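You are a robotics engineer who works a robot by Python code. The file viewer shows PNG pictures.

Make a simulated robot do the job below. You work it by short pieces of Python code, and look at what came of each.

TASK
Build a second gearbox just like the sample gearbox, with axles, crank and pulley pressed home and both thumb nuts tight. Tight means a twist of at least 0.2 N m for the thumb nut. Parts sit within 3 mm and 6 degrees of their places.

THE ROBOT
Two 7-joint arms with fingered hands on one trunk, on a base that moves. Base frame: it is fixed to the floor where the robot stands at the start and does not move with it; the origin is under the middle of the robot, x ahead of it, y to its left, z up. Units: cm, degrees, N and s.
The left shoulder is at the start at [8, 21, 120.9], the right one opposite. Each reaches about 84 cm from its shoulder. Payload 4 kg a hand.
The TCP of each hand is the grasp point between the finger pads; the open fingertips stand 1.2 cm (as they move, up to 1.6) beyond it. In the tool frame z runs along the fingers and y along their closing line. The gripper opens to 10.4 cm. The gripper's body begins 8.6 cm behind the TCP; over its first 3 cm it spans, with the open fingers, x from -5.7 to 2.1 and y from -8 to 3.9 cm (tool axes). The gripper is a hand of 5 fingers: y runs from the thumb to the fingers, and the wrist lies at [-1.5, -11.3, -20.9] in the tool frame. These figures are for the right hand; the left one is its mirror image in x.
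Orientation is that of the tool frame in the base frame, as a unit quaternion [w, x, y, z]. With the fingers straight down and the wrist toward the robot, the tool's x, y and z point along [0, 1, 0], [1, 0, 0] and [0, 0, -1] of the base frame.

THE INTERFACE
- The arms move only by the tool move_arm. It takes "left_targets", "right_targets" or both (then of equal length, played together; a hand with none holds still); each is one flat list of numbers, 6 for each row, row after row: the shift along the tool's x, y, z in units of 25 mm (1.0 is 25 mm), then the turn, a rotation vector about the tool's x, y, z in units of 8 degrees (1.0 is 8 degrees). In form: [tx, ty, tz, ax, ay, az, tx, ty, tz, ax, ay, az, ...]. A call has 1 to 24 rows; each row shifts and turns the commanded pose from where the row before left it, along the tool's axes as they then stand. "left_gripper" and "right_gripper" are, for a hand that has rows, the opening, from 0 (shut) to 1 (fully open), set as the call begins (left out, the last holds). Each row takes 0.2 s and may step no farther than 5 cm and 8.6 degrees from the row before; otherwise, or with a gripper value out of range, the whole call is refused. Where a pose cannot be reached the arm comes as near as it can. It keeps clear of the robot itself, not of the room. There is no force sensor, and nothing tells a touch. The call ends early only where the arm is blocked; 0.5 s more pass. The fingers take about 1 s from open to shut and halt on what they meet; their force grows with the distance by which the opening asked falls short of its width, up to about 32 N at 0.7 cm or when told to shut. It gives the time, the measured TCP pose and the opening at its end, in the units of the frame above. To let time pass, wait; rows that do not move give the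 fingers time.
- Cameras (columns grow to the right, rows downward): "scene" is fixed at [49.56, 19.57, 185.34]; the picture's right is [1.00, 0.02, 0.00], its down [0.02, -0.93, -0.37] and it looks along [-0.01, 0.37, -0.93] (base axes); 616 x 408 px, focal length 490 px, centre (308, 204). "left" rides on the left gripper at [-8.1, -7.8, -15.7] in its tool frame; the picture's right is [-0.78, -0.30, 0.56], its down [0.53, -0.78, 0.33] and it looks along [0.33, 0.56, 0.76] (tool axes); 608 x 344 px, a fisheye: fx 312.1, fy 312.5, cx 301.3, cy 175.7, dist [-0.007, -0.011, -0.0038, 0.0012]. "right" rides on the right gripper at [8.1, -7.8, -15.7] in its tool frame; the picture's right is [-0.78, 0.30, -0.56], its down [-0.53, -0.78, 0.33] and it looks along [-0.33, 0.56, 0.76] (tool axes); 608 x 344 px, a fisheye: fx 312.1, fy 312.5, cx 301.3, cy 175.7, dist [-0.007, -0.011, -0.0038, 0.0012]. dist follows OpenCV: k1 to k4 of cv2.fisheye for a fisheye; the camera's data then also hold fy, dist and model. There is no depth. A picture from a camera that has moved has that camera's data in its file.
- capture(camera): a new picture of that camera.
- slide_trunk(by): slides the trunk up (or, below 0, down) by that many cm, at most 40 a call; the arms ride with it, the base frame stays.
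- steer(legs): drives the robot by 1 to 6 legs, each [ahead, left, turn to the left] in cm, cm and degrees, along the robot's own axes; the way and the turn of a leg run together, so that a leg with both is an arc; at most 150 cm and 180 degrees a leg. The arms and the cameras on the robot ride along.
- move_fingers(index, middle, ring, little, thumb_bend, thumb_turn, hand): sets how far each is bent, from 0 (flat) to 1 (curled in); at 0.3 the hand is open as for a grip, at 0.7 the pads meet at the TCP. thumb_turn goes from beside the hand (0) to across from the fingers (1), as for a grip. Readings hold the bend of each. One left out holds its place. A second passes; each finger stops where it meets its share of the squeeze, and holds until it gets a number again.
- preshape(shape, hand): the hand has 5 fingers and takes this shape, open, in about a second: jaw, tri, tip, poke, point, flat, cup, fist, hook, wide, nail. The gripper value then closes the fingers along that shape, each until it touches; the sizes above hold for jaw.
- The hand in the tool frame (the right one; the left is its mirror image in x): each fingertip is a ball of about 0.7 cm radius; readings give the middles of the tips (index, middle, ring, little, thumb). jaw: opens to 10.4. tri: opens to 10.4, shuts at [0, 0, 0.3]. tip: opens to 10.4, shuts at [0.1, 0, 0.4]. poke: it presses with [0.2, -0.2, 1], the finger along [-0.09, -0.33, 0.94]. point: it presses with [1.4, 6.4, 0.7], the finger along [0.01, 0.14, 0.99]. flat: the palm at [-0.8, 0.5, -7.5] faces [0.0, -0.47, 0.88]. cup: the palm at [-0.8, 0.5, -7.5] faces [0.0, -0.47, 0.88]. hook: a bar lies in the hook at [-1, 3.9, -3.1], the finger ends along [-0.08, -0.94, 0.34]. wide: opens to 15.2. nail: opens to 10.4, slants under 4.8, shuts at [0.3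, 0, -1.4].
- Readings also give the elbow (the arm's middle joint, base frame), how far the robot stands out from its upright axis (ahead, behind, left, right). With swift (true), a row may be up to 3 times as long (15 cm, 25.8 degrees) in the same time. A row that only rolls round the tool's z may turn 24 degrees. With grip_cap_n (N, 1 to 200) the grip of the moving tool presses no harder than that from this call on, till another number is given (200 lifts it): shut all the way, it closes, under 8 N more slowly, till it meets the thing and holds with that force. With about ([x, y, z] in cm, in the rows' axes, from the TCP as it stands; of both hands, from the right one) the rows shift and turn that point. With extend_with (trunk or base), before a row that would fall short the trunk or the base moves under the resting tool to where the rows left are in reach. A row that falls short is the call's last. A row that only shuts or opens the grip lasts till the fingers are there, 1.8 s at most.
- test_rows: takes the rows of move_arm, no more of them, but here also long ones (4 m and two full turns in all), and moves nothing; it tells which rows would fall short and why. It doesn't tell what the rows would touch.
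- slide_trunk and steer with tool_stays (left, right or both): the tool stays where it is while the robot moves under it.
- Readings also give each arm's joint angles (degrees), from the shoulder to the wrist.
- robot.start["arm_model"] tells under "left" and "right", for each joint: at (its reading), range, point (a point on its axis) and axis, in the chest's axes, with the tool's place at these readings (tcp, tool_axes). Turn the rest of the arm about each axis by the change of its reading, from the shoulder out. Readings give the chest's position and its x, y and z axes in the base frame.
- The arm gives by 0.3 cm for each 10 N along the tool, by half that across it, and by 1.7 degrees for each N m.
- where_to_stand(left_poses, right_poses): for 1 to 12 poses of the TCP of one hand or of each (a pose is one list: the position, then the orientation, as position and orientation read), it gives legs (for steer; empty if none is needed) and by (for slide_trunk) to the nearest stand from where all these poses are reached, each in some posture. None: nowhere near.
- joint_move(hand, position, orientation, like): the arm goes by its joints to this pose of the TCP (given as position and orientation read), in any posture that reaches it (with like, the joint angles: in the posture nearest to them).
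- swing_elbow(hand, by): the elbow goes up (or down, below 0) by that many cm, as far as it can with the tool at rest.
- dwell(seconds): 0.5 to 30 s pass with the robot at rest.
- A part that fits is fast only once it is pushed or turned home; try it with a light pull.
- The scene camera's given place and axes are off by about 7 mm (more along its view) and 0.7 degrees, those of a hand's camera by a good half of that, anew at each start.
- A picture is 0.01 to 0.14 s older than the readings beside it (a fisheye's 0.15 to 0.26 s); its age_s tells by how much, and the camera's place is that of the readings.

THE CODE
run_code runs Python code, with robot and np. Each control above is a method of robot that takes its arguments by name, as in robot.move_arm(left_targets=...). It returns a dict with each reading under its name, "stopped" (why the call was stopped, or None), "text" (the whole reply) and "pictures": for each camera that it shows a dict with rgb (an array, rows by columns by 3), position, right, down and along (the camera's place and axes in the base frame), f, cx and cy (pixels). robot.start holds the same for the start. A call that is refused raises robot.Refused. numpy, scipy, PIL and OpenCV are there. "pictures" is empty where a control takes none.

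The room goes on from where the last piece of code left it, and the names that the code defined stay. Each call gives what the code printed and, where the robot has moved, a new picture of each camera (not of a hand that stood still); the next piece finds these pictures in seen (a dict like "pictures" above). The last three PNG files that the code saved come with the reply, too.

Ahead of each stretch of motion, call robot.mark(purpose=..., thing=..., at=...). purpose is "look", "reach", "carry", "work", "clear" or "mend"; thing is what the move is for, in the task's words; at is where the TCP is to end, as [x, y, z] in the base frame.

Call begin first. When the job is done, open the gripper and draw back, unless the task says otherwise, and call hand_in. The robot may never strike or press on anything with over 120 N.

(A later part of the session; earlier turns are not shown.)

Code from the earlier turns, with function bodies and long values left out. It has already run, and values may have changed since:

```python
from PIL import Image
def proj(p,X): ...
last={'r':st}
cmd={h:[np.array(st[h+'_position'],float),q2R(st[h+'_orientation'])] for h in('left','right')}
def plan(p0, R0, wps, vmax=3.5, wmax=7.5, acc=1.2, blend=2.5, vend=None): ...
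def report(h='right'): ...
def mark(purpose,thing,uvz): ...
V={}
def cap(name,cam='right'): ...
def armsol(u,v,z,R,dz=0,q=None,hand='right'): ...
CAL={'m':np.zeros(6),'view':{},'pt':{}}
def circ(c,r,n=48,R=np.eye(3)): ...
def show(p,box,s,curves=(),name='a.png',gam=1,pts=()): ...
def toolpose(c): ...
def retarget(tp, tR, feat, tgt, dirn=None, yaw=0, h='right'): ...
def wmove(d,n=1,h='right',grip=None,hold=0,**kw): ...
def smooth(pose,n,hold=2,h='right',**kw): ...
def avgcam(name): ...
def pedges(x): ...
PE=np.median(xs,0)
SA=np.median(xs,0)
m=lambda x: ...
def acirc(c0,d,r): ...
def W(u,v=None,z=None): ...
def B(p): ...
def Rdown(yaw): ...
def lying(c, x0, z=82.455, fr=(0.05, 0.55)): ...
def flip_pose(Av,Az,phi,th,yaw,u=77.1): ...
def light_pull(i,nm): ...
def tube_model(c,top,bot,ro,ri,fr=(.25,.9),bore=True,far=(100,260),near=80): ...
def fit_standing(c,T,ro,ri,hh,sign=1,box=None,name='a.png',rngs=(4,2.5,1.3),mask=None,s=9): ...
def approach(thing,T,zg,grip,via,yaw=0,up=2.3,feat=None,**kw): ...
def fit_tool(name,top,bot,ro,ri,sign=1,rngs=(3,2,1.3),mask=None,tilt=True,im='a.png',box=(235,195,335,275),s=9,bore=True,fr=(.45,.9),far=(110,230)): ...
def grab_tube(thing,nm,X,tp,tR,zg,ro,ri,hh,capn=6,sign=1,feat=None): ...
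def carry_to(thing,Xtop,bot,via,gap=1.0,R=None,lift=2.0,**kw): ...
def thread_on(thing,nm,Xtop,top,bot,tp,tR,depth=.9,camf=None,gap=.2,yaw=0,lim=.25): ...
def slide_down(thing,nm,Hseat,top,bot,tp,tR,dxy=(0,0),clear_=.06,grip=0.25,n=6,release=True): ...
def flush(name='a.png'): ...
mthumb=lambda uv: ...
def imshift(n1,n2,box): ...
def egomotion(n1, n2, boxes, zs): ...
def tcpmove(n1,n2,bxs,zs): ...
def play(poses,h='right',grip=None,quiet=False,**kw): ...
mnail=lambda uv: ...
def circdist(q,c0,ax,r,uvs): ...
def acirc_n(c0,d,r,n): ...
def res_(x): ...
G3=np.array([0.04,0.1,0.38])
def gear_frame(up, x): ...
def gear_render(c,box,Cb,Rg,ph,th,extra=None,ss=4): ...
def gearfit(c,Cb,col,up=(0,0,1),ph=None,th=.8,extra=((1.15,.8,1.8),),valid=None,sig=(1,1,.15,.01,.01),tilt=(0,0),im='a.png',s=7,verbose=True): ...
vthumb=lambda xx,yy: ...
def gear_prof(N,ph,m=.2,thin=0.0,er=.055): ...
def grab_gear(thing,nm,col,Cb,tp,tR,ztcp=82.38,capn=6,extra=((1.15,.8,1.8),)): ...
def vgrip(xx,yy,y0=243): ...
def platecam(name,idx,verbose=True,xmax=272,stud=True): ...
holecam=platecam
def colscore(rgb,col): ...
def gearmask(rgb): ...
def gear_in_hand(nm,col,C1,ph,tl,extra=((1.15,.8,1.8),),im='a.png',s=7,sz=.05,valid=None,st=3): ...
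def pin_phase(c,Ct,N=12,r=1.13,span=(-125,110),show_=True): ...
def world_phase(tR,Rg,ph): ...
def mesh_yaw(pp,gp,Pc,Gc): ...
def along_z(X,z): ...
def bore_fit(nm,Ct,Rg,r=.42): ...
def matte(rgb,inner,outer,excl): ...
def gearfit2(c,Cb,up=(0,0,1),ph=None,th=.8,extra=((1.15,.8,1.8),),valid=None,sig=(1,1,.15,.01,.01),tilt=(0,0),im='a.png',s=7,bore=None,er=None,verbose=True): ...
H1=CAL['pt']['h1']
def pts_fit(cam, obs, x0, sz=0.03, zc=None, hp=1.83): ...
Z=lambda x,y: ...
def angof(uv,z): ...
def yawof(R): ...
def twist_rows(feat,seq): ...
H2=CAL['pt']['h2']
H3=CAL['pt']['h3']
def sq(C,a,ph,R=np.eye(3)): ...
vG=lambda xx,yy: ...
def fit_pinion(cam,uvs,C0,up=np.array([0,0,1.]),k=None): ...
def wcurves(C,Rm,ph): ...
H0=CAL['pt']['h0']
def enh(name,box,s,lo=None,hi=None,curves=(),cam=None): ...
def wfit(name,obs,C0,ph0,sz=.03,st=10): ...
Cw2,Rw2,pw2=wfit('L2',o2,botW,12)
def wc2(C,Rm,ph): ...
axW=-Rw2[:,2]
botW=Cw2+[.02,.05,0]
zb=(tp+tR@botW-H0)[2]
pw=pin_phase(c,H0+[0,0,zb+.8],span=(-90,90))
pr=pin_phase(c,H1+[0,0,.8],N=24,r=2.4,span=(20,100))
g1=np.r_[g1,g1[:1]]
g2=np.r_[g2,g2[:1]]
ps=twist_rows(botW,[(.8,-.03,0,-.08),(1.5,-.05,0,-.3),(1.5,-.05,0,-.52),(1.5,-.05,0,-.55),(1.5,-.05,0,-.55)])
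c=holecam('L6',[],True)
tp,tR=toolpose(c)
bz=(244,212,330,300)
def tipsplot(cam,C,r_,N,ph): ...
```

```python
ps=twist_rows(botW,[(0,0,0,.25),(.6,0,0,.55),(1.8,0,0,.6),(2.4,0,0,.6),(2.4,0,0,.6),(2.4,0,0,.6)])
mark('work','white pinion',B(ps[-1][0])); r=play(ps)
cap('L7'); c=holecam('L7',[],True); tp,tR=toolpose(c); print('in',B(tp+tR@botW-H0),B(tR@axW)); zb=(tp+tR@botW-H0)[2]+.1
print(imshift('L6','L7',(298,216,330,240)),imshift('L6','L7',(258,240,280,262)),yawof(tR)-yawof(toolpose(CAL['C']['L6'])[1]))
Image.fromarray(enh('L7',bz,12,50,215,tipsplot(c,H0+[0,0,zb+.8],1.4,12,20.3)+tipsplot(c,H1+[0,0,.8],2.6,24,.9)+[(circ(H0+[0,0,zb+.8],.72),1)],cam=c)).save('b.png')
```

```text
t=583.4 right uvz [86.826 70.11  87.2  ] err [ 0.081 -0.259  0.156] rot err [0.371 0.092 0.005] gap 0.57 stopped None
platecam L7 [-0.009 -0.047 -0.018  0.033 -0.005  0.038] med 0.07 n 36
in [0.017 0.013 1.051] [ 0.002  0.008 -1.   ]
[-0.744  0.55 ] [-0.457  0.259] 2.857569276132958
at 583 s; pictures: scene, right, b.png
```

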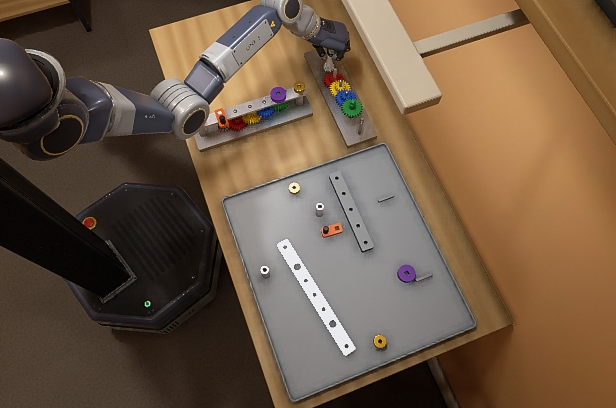

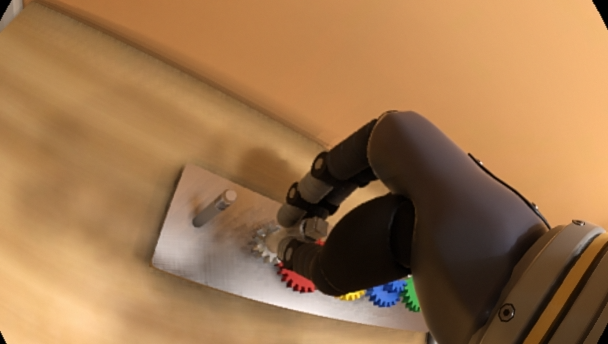

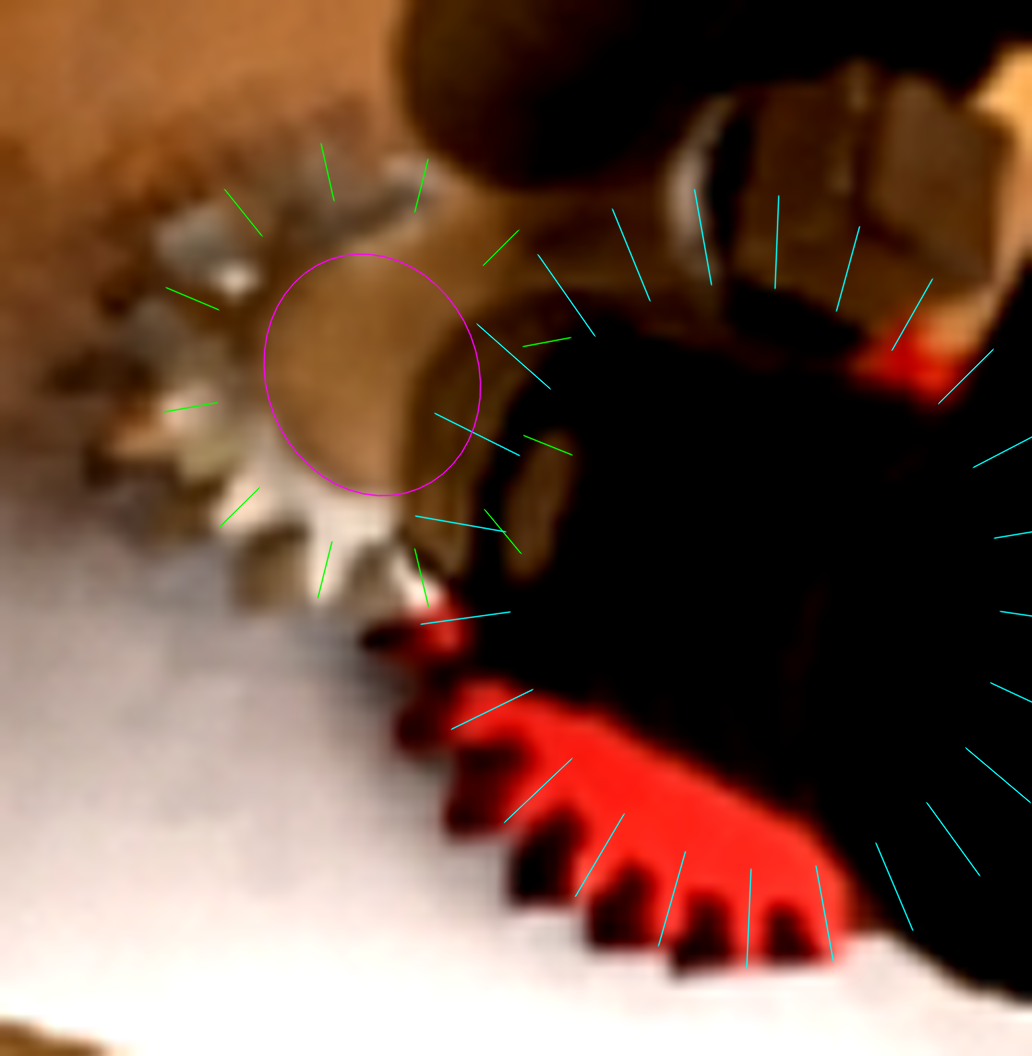

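```python
ps=twist_rows(botW,[(0,0,0,-.12),(0,0,0,-.4),(0,0,0,-.68),(0,0,0,-.75),(0,0,0,-.75),(0,0,0,-.75)])
mark('carry','white pinion',B(ps[-1][0])); r=play(ps)
cap('L8'); c=holecam('L8',[],True); tp,tR=toolpose(c); print('in',B(tp+tR@botW-H0),B(tR@axW)); zb=(tp+tR@botW-H0)[2]
print(imshift('L7','L8',(298,216,330,240)),imshift('L7','L8',(258,240,280,262)),yawof(tR)-yawof(toolpose(CAL['C']['L7'])[1]))
Image.fromarray(enh('L8',bz,12,50,215,tipsplot(c,H0+[0,0,zb+.8],1.4,12,20.3)+tipsplot(c,H1+[0,0,.8],2.6,24,.9)+[(circ(H0+[0,0,zb+.8],.72),1)],cam=c)).save('b.png')
```

```text
t=584.7 right uvz [87.036 70.122 86.45 ] err [ 0.291 -0.246  0.156] rot err [ 0.371  0.093 -0.085] gap 0.57 stopped None
platecam L8 [-0.017  0.045  0.013 -0.054 -0.012 -0.005] med 0.15 n 35
in [-0.011  0.007  0.251] [ 0.     0.006 -1.   ]
[-0.027 -0.047] [ 0.041 -0.338] -0.12559830193915822
at 585 s; pictures: scene, right, b.png
```

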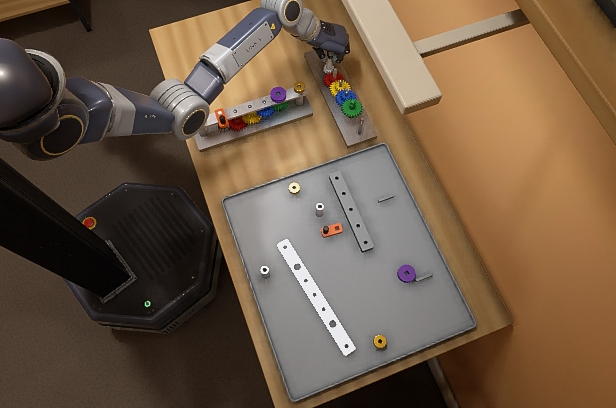

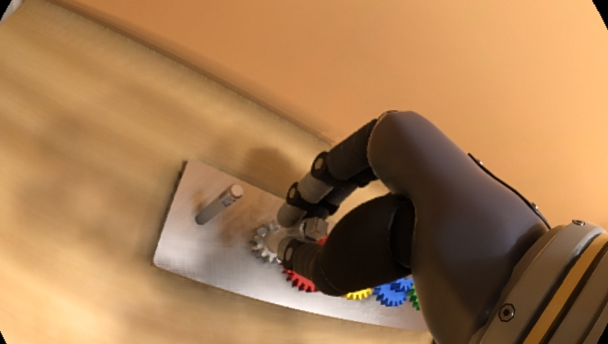

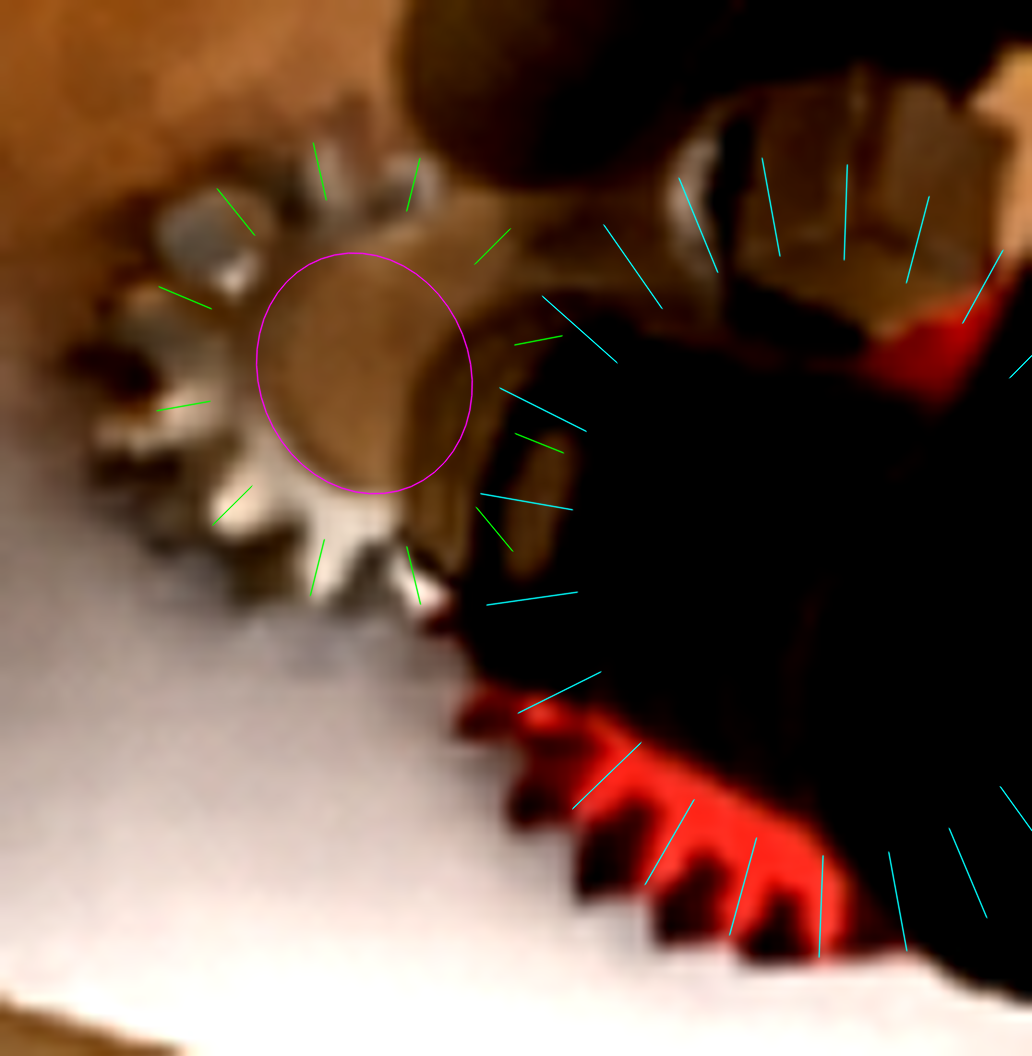

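```python
t=B(cmd['right'][0])-[0,0,.28]; mark('carry','white pinion',t)
r=wmove((0,0,-.28),2,hold=1); cap('L9')
mark('clear','white pinion',(t[0],t[1],90.2)); r=wmove((0,0,0),1,grip=0.27,quiet=True); cap('L10')
ps=plan(*cmd['right'],[(W(t[0],t[1],90.2),cmd['right'][1])],1.8,4,.8,vend=1.2); r=play(ps+[ps[-1]],quiet=True); cap('L11')
T=CAL['pt']['post1']
r=approach('post',T,83.9,0.3,[(t[0]-.5,t[1]-3,91.6,-8),(83,52,91.6,-4),(73,38,90,0)],yaw=0,up=2.3,feat=G3)
cap('M0'); c=avgcam('M0'); tp,tR=toolpose(c)
X=fit_standing(c,T,.86,.455,4.4,sign=0,name='a.png')
cc=holecam('L11',[],True)
show(cc,(200,190,360,300),7,[circ(H0+[0,0,.8],1.4),circ(H0+[0,0,5.25],.72),sq(H0+[0,0,6.3],.9,20)],name='b.png',gam=.8)
```

```text
t=585.4 right uvz [86.87  70.113 86.19 ] err [ 0.125 -0.255  0.176] rot err [ 0.272  0.036 -0.157] gap 0.57 stopped None
t=591.9 right uvz [70.09 34.56 86.67] err [ 0.001 -0.178  0.09 ] rot err [ 0.446 -0.252 -0.238] gap 3.06 stopped None
found [70.273 34.795 84.894] off map [-0.086  0.217] ro ri h [0.869 0.456 4.381] res 0.17 n 64
platecam L11 [ 0.014  0.069 -0.007 -0.055  0.011 -0.043] med 0.07 n 40
at 592 s; pictures: scene, right, a.png, b.png
```

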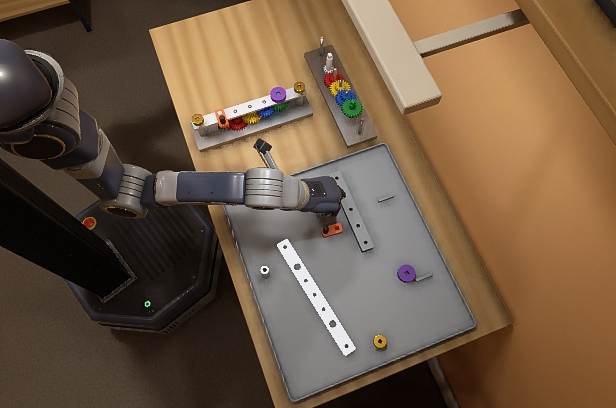

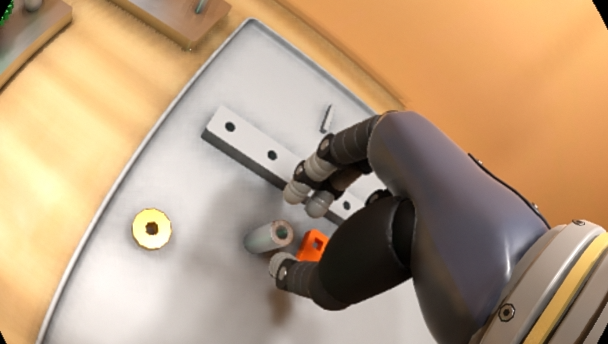

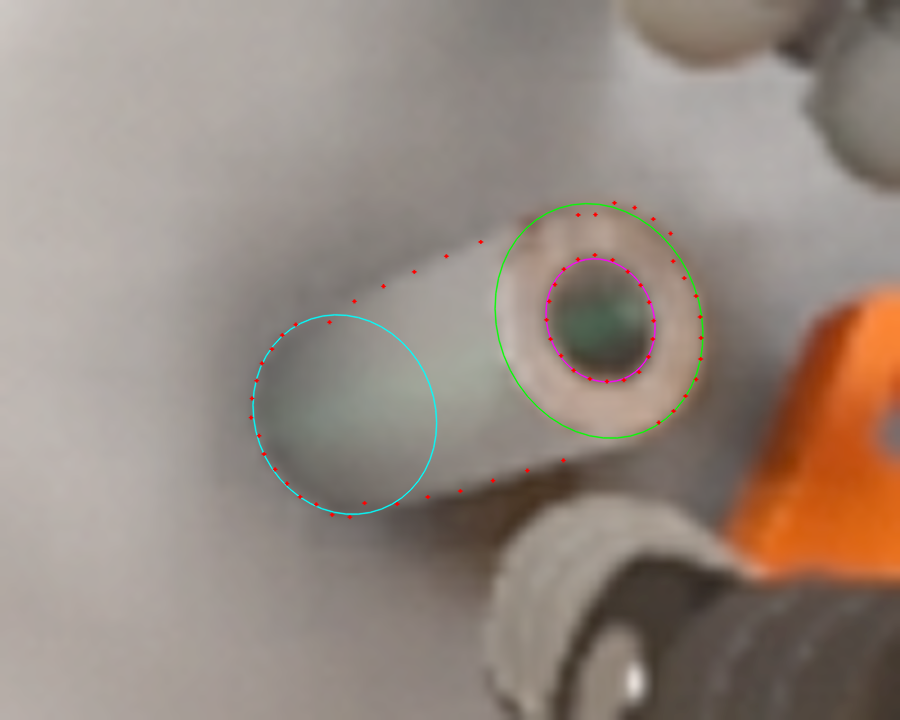

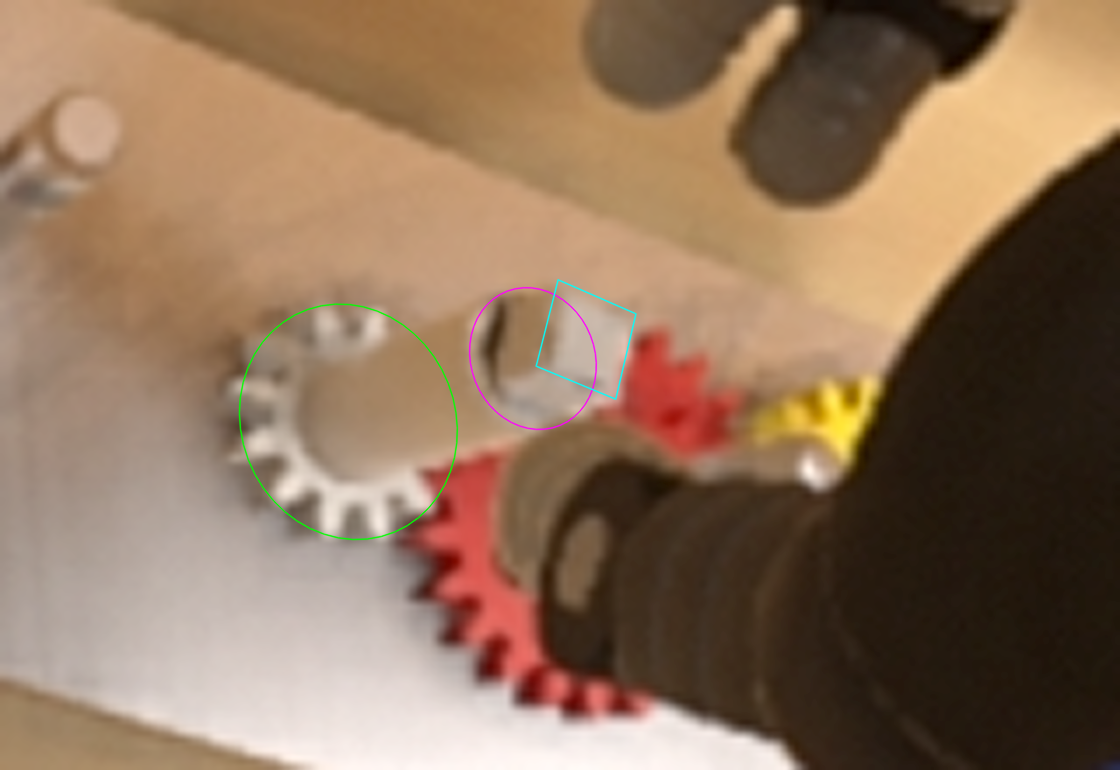

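```python
fP=np.array([-.03,.05,.38])
topP,botP=grab_tube('post','M1',X,tp,tR,83.9,.865,.455,4.38,capn=6,sign=0,feat=fP)
```

```text
t=593.2 right uvz [70.122 34.72  84.24 ] err [-0.055 -0.231  0.051] rot err [ 0.382 -0.157 -0.238] gap 3.06 stopped None
in hand top [ 0.005  0.141 -0.625] bot [0.005 0.141 3.755] res 0.20 n 63
t=594.7 right uvz [70.115 34.701 84.24 ] err [-0.063 -0.25   0.051] rot err [ 0.382 -0.157 -0.238] gap 1.02 stopped None
[0.82, 0.8, 0.38] [-0.04, -1.58, 0.35]
in hand top [-0.118 -0.234 -0.625] bot [-0.224 -0.021  3.749] res 0.26 n 60
at 595 s; pictures: scene, right, a.png
```

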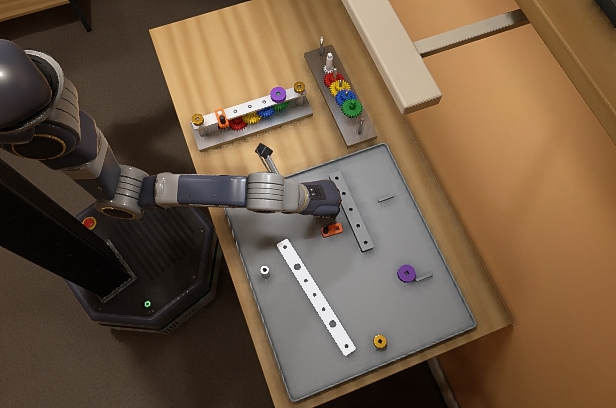

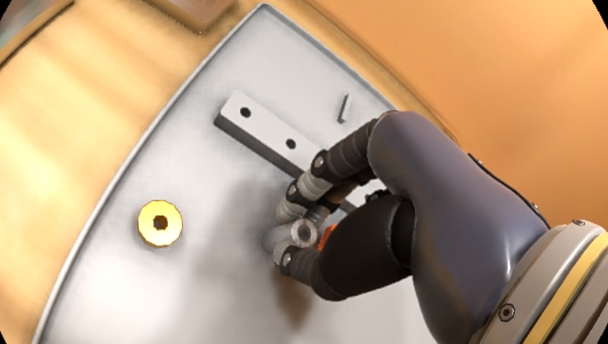

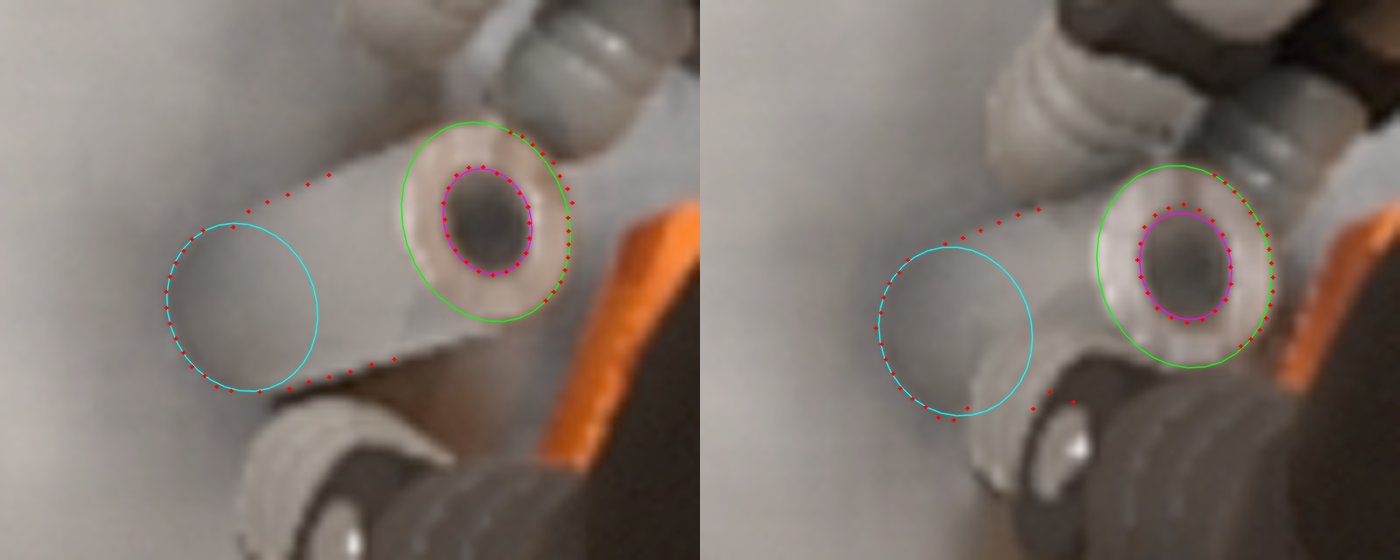

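```python
SAt=CAL['pt']['studA']; SBt=CAL['pt']['studB']
for yw in (0,-10): print(armsol(86.7,75.2,94.3,Rdown(yw))[:2],armsol(86.7,75.2,85.5,Rdown(yw))[:2])
carry_to('post',SAt,botP,[(72,38,90.5,0),(81,52,94,0),(85.5,70,94.3,0)],gap=.8,R=Rdown(0),lift=2.5)
cap('M2'); c=holecam('M2',[],True); tp,tR=toolpose(c)
topP,botP=fit_tool('M2',topP,botP,.865,.455,0,mask=mthumb,im='a.png',s=10)
print(B(tp+tR@botP-SAt))
show(c,(200,180,340,300),7,[circ(SA,.39),circ(SAt,.39),circ(H0+[0,0,.8],1.4)],name='b.png',gam=.8)
```

```text
(array([-13.34 ,  53.546,   0.944,  47.711, -20.677, -69.834,  33.508]), np.float64(0.0025176966782568776)) (array([-13.11 ,  50.568,   0.54 ,  35.965, -23.15 , -56.166,  39.671]), np.float64(0.0034214493724314256))
(array([-14.437,  55.888,  -1.019,  43.488, -25.386, -72.934,  46.246]), np.float64(0.002973028451787795)) (array([-14.021,  53.53 ,  -2.755,  30.814, -27.237, -59.736,  54.19 ]), np.float64(0.004215852892980235))
t=599.6 right uvz [86.879 75.287 93.13 ] err [ 0.228 -0.228  0.246] rot err [ 0.382 -0.157 -0.238] gap 1.11 stopped None
[0.82, 0.8, 0.38] [0.0, -1.5, 0.21]
platecam M2 [-0.022  0.041  0.005 -0.06  -0.028 -0.002] med 0.07 n 32
in hand top [-0.157 -0.121 -0.625] bot [-0.32  -0.059  3.752] res 0.19 n 58
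[-0.061 -0.112  1.013]
at 600 s; pictures: scene, right, a.png, b.png
```

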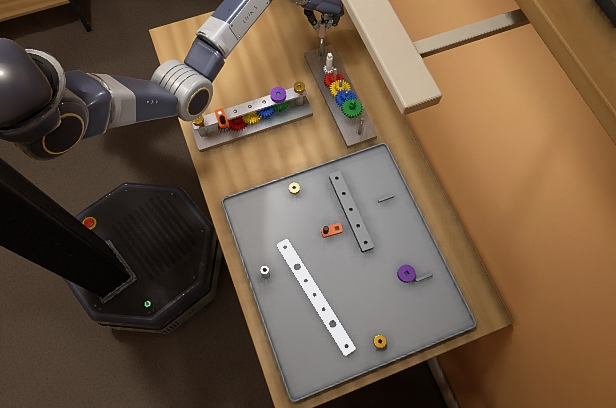

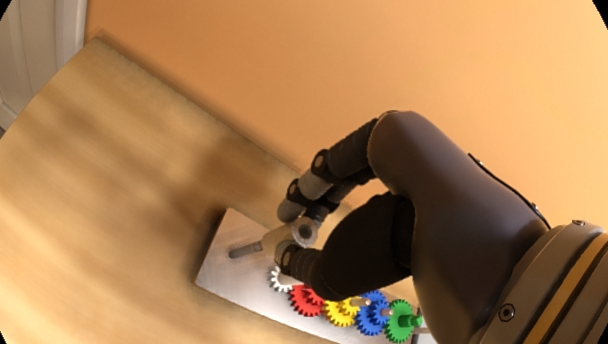

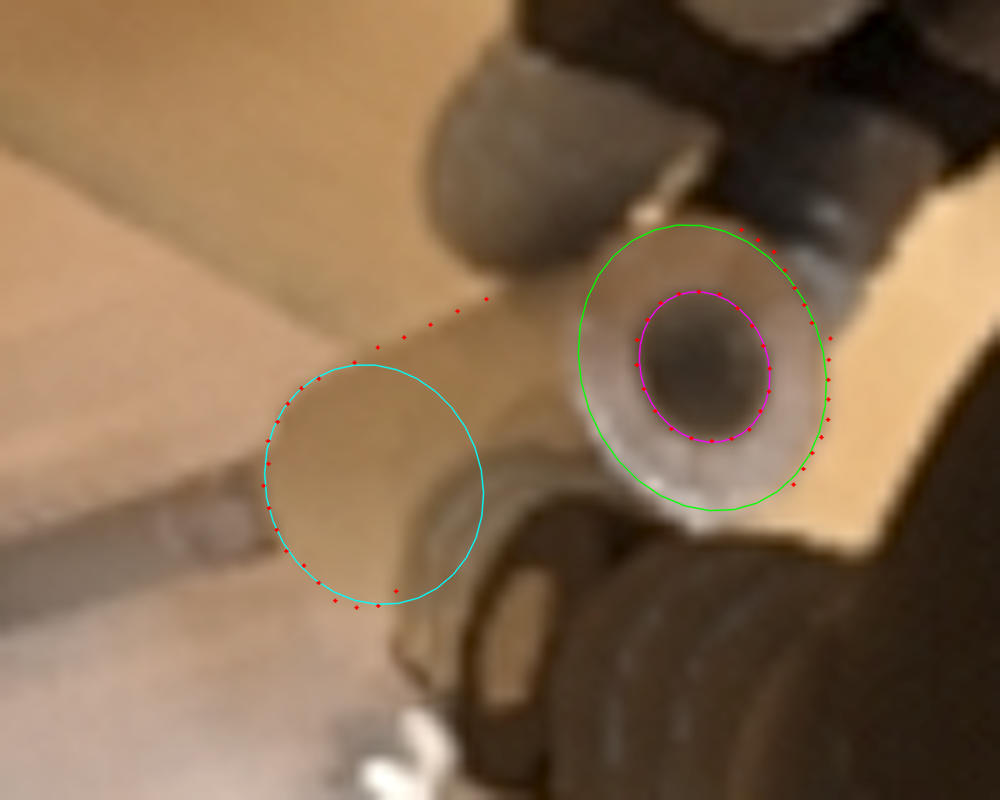

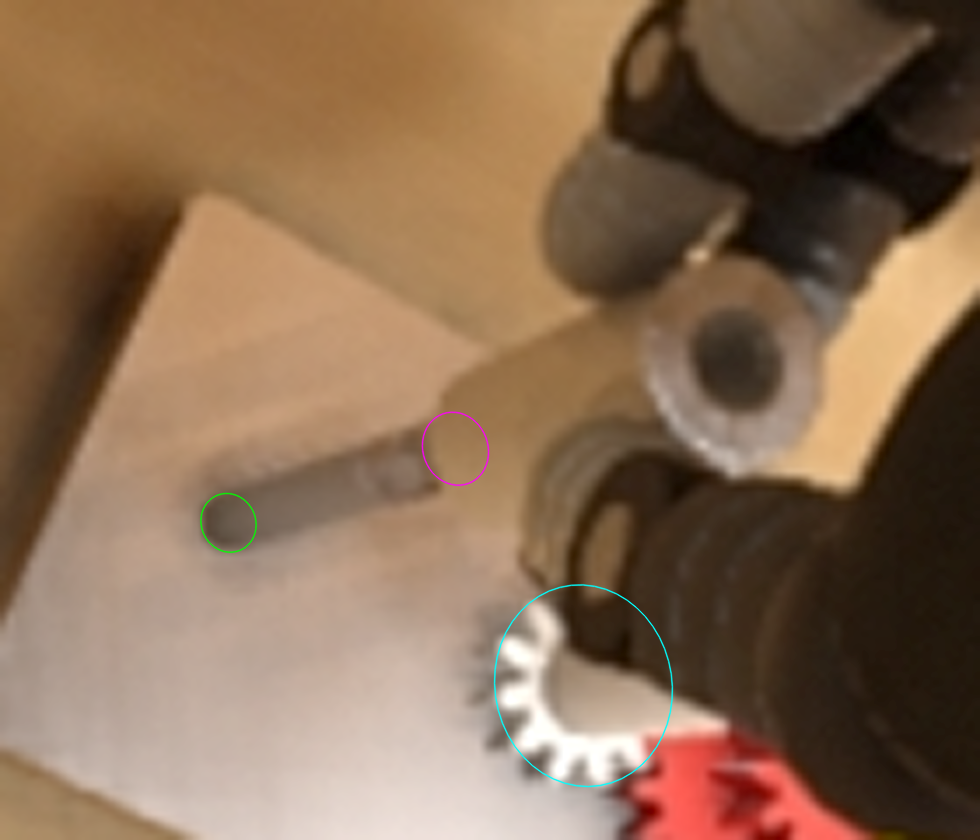

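```python
def thread2(thing,nm,Xtop,top,bot,tp,tR,depth=.4,camf=None,gap=.15,yaw=0,lim=.25,bias=(0,0)):
    camf=camf or (lambda n:holecam(n,[],False))
    pz=retarget(tp,tR,bot,Xtop+[0,0,gap],bot-top,yaw); mark('carry',thing,B(pz[0])); smooth(pz,4,hold=2,quiet=True)
    cap(nm+'a'); c=camf(nm+'a'); tp,tR=toolpose(c); off=tp+tR@bot-Xtop; d=B(tR@(bot-top)); print('at tip',B(off),'tilt',np.degrees(d[:2]/-d[2]))
    if np.linalg.norm(off[:2])>lim: print('too far off'); return c,tp,tR,False
    p0,R0=cmd['right']; dd=np.r_[-off[:2]*.9,0]+W(*bias,0); dz=off[2]+depth; mark('carry',thing,B(p0+dd-[0,0,dz]))
    r=play([(p0+dd*a-[0,0,dz*b],R0) for a,b in ((.7,0.03),(1,.2),(1,.55),(1,.9),(1,1),(1,1))]); print(r['right_fingertips'][0],r['right_fingertips'][4])
    cap(nm+'b'); c=camf(nm+'b'); tp,tR=toolpose(c); print('in',B(tp+tR@bot-Xtop))
    return c,tp,tR,True
c,tp,tR,ok=thread2('post','M3',SAt,topP,botP,tp,tR)
a_,b_=fit_tool('M3b' if ok else 'M3a',topP,botP,.865,.455,0,mask=mthumb,im='a.png',s=10)
```

```text
at tip [-0.047 -0.017  0.235] tilt [-0.134 -0.314]
t=602.4 right uvz [86.944 75.26  91.56 ] err [ 0.131 -0.26   0.168] rot err [ 0.026 -0.111 -0.295] gap 1.1 stopped None
[0.82, 0.8, 0.38] [0.0, -1.5, 0.21]
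in [ 0.042 -0.016 -0.458]
in hand top [-0.242 -0.077 -0.625] bot [-0.327 -0.049  3.754] res 0.20 n 53
at 602 s; pictures: scene, right, a.png
```

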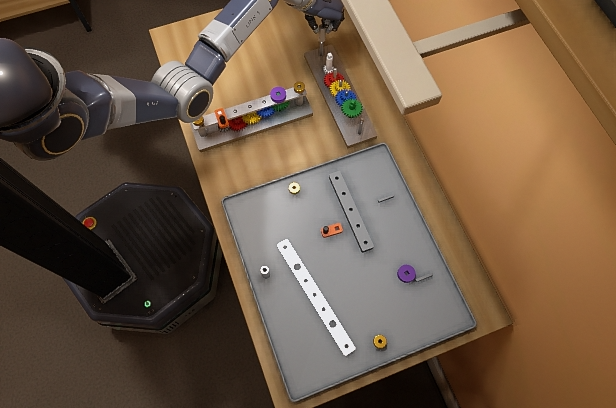

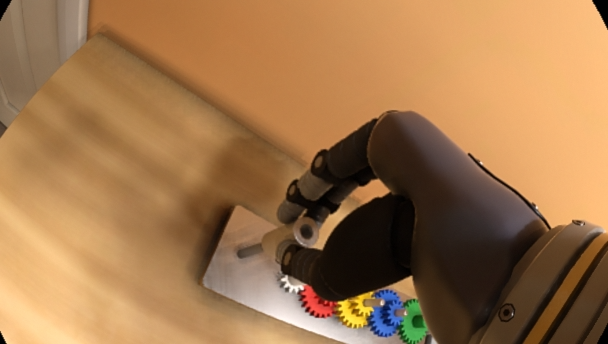

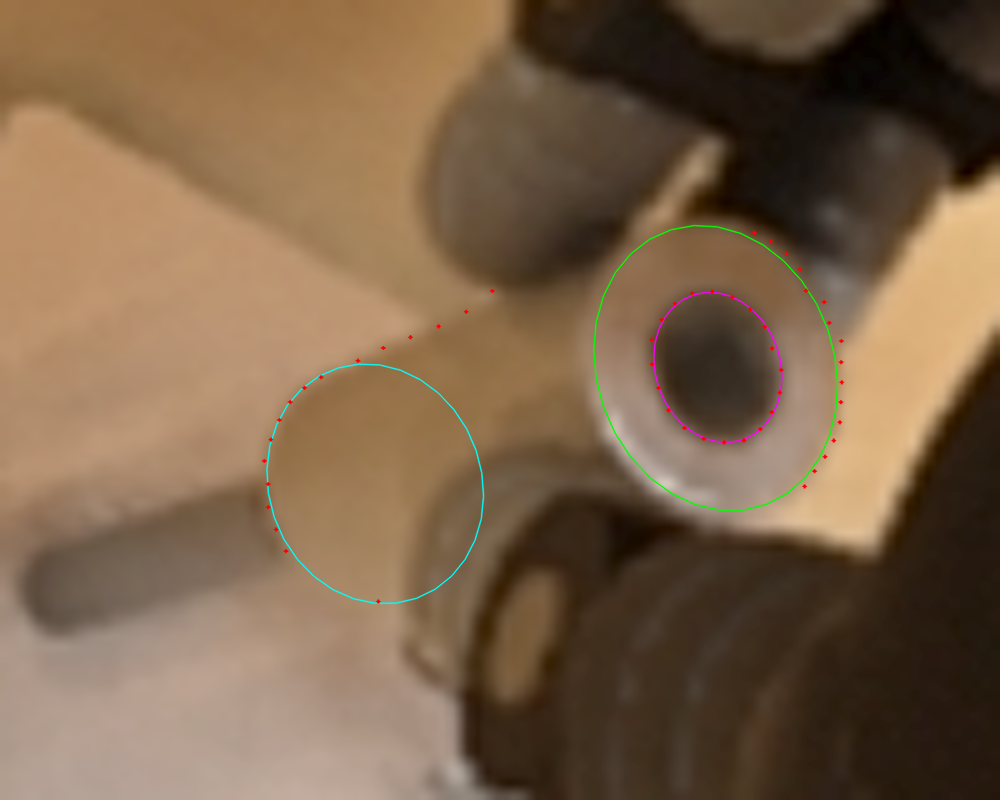

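```python
slide_down('post','M4',SA,a_,b_,tp,tR,dxy=(-.06,.08),clear_=0.1,n=9,release=False); wmove((0,0,0),1,quiet=True); report()
cap('M4'); c=holecam('M4',[],True); tp,tR=toolpose(c); print(B(tp+tR@b_-SA))
a2,b2=fit_tool('M4',a_,b_,.865,.455,0,mask=mthumb,im='a.png',s=10,bore=False)
```

```text
t=604.7 right uvz [87.037 75.331 85.55 ] err [ 0.284 -0.269  0.137] rot err [ 0.025 -0.113 -0.231] gap 1.1 stopped None
[0.74, 0.75, 0.41] [-0.13, -1.43, 0.18]
t=604.9 right uvz [87.05  75.336 85.55 ] err [ 0.297 -0.264  0.137] rot err [ 0.025 -0.113 -0.231] gap 1.1 stopped None
platecam M4 [-0.063  0.019 -0.023 -0.024 -0.059  0.01 ] med 0.07 n 12
[0.077 0.078 0.01 ]
in hand top [-0.355 -0.    -0.625] bot [-0.462 -0.108  3.752] res 0.36 n 37
at 605 s; pictures: scene, right, a.png
```

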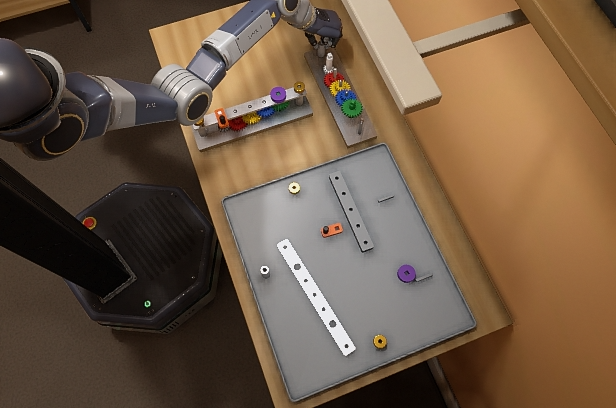

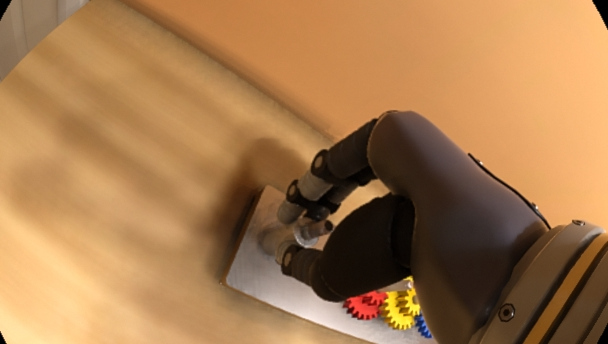

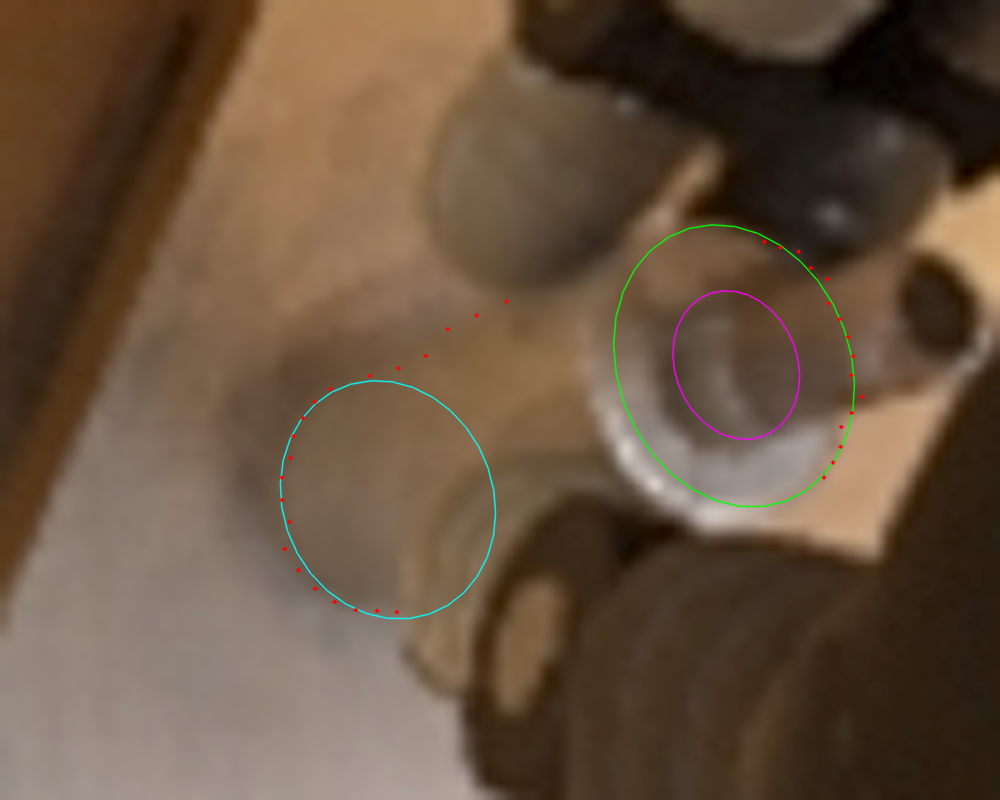

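```python
t=B(cmd['right'][0]); mark('clear','post',(t[0],t[1],90.4)); r=wmove((0,0,0),1,grip=0.3,quiet=True)
ps=plan(*cmd['right'],[(W(t[0],t[1],90.4),cmd['right'][1])],2,4,.8,vend=1.5); r=play(ps+[ps[-1]],quiet=True); cap('M5')
T=CAL['pt']['post2']; print(armsol(54.2,25.35,84.3,Rdown(0))[:2],armsol(54.2,25.35,90,Rdown(0))[:2])
r=approach('post',T,83.9,0.3,[(t[0]-1.5,t[1]-3,91.8,0),(76,54,91.8,0),(56.5,28.5,90,0)],yaw=0,up=2.3,feat=G3)
cap('N0'); c=avgcam('N0'); tp,tR=toolpose(c)
X=fit_standing(c,T,.865,.455,4.38,sign=0,name='a.png')
show(V['M5'],(200,190,360,300),7,name='b.png',gam=.8)
```

```text
(array([-14.662,  16.058, 109.672, 105.876,  20.958, -91.508, -75.415]), np.float64(0.006213081476694295)) (array([ 36.285,   1.197,  46.554, 113.498,  31.938, -94.973, -55.282]), np.float64(0.0024590698750766573))
t=612.4 right uvz [53.959 25.547 86.55 ] err [ 0.025  0.04  -0.03 ] rot err [-0.095 -0.064 -0.238] gap 3.1 stopped None
found [54.266 25.546 84.893] off map [0.062 0.199] ro ri h [0.896 0.456 4.395] res 0.22 n 62
at 612 s; pictures: scene, right, a.png, b.png
```

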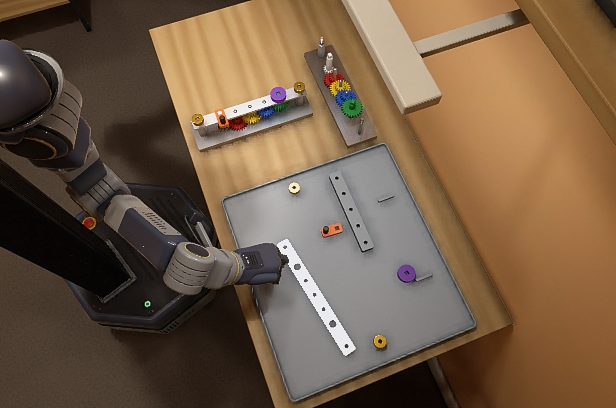

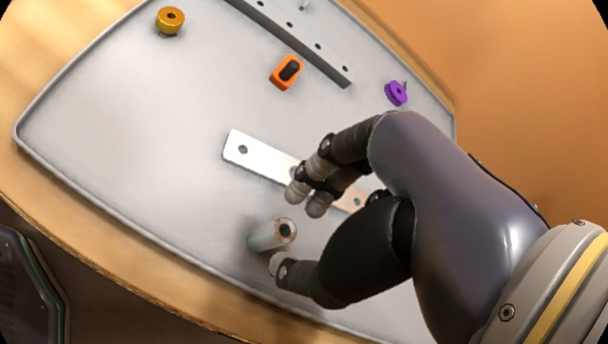

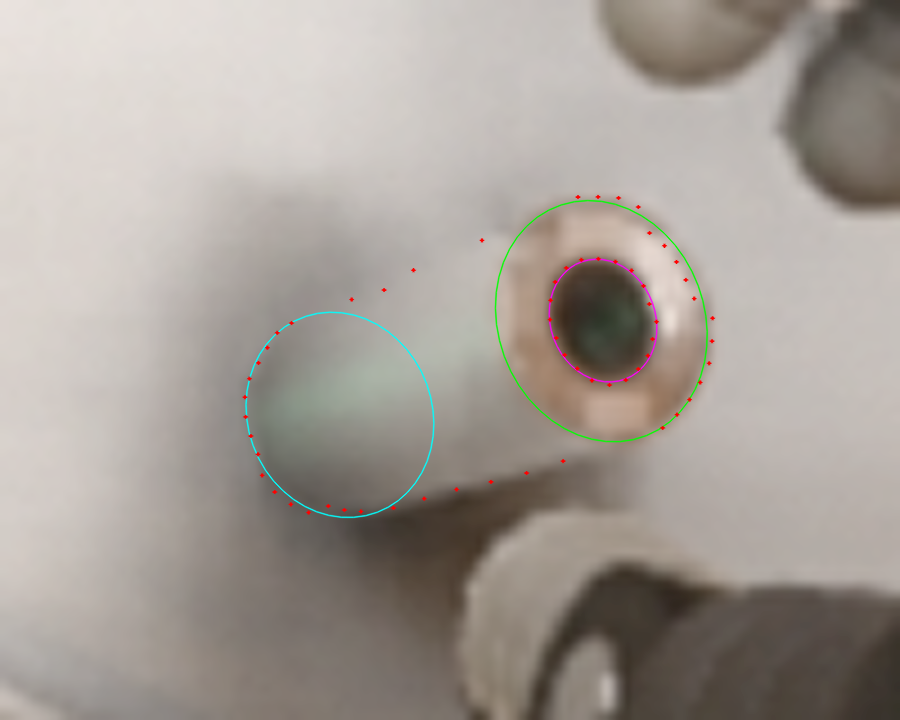

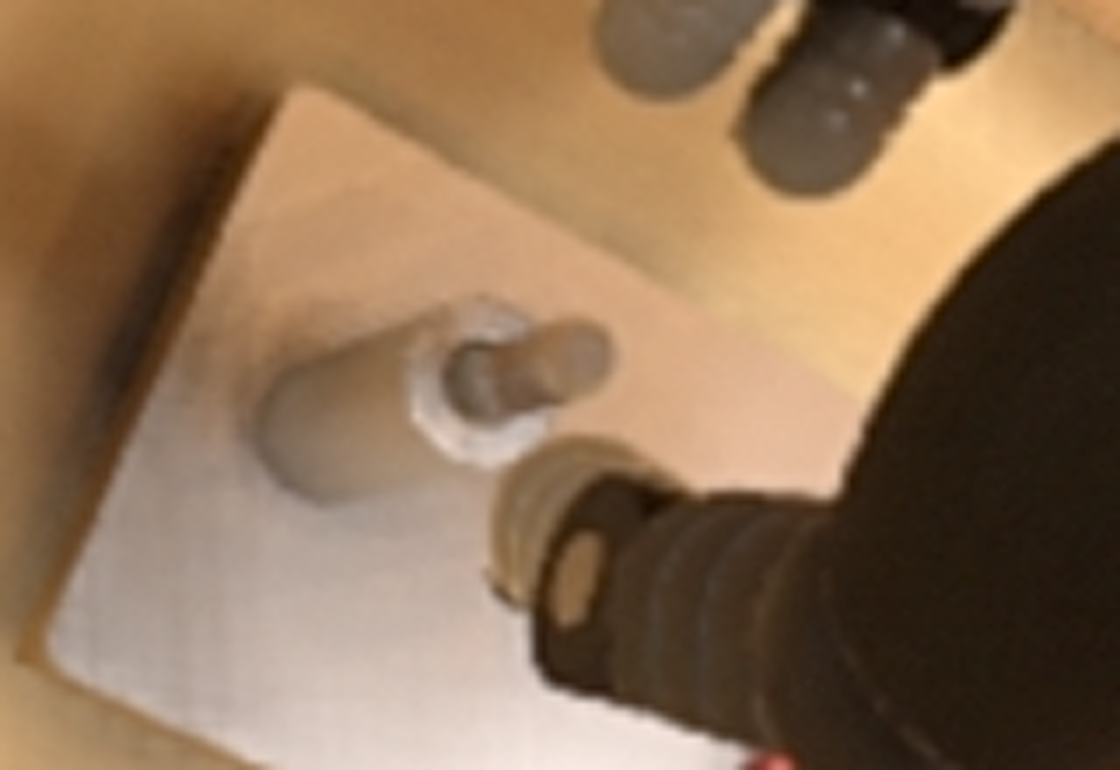

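```python
print(last['r']['right_joints'] if 'right_joints' in last['r'] else [k for k in last['r'] if 'joint' in k])
fP=np.array([-.08,-.05,.38])
topP,botP=grab_tube('post','N1',X,tp,tR,83.9,.865,.455,4.38,capn=6,sign=0,feat=fP)
```

```text
['left_joint angles', 'right_joint angles', "right joints allow a turn about the tool's z of"]
t=614.0 right uvz [54.332 25.536 84.23 ] err [ 0.008 -0.114 -0.056] rot err [-0.095 -0.064 -0.238] gap 3.1 stopped None
in hand top [-0.138 -0.091 -0.642] bot [-0.137 -0.091  3.738] res 0.47 n 62
t=615.5 right uvz [54.319 25.531 84.23 ] err [-0.005 -0.119 -0.056] rot err [-0.095 -0.064 -0.238] gap 1.06 stopped None
[0.8, 0.83, 0.35] [0.07, -1.62, 0.33]
in hand top [-0.131 -0.298 -0.641] bot [-0.111 -0.214  3.738] res 0.26 n 60
at 615 s; pictures: scene, right, a.png
```

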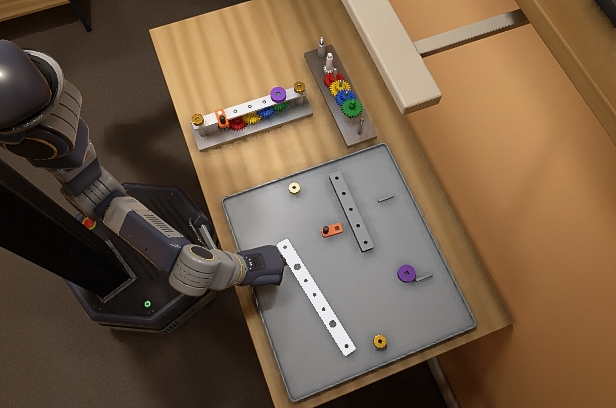

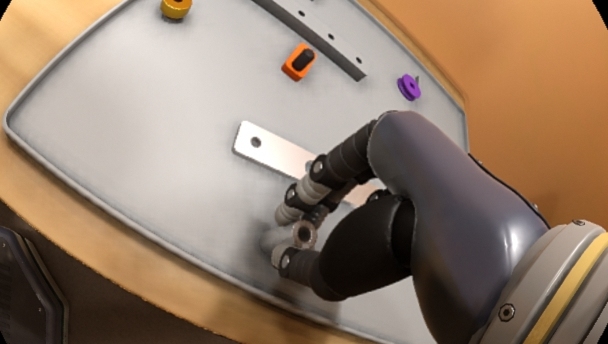

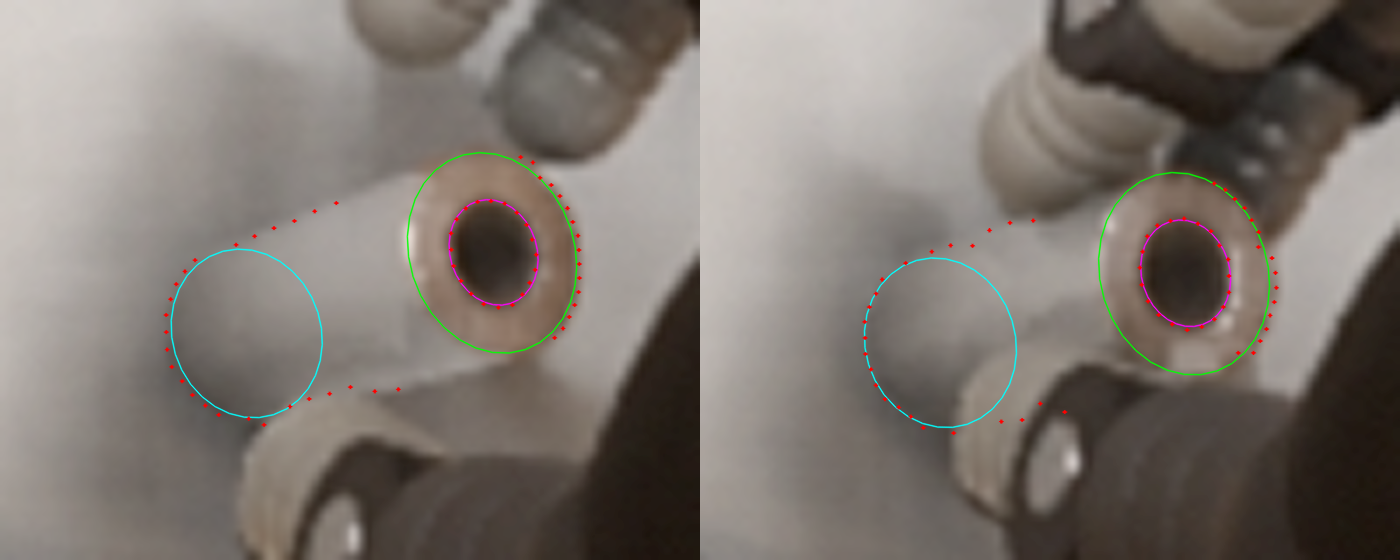

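```python
carry_to('post',SBt,botP,[(58,28.5,90.5,0),(78,43.5,94,0)],gap=.8,R=Rdown(0),lift=3.0)
cap('N2'); c=avgcam('N2'); tp,tR=toolpose(c)
topP,botP=fit_tool('N2',topP,botP,.88,.455,0,mask=mthumb,im='a.png',s=10)
print(B(tp+tR@botP-SBt)); SB=np.r_[SBt[:2],SA[2]]
show(c,(0,100,340,330),4,[circ(SB,.39),circ(SBt,.39),circ(H3+[0,0,5.08],.39),circ(H2+[0,0,5.08],.39),circ(H1+[0,0,5.08],.39),circ(SAt,.39)],name='b.png',gam=.8,pts=proj(c,pedges(PE)[0]))
print(PE)
```

```text
t=620.2 right uvz [87.159 50.033 92.89 ] err [ 0.222 -0.352  0.017] rot err [-0.095 -0.064 -0.238] gap 0.99 stopped None
[0.95, 0.69, 0.26] [0.07, -1.62, 0.33]
in hand top [-0.252 -0.218 -0.641] bot [-0.026 -0.065  3.73 ] res 0.35 n 58
[ 0.105 -0.021  0.777]
[82.863 82.747 90.869 90.79  77.298 77.336]
at 620 s; pictures: scene, right, a.png, b.png
```

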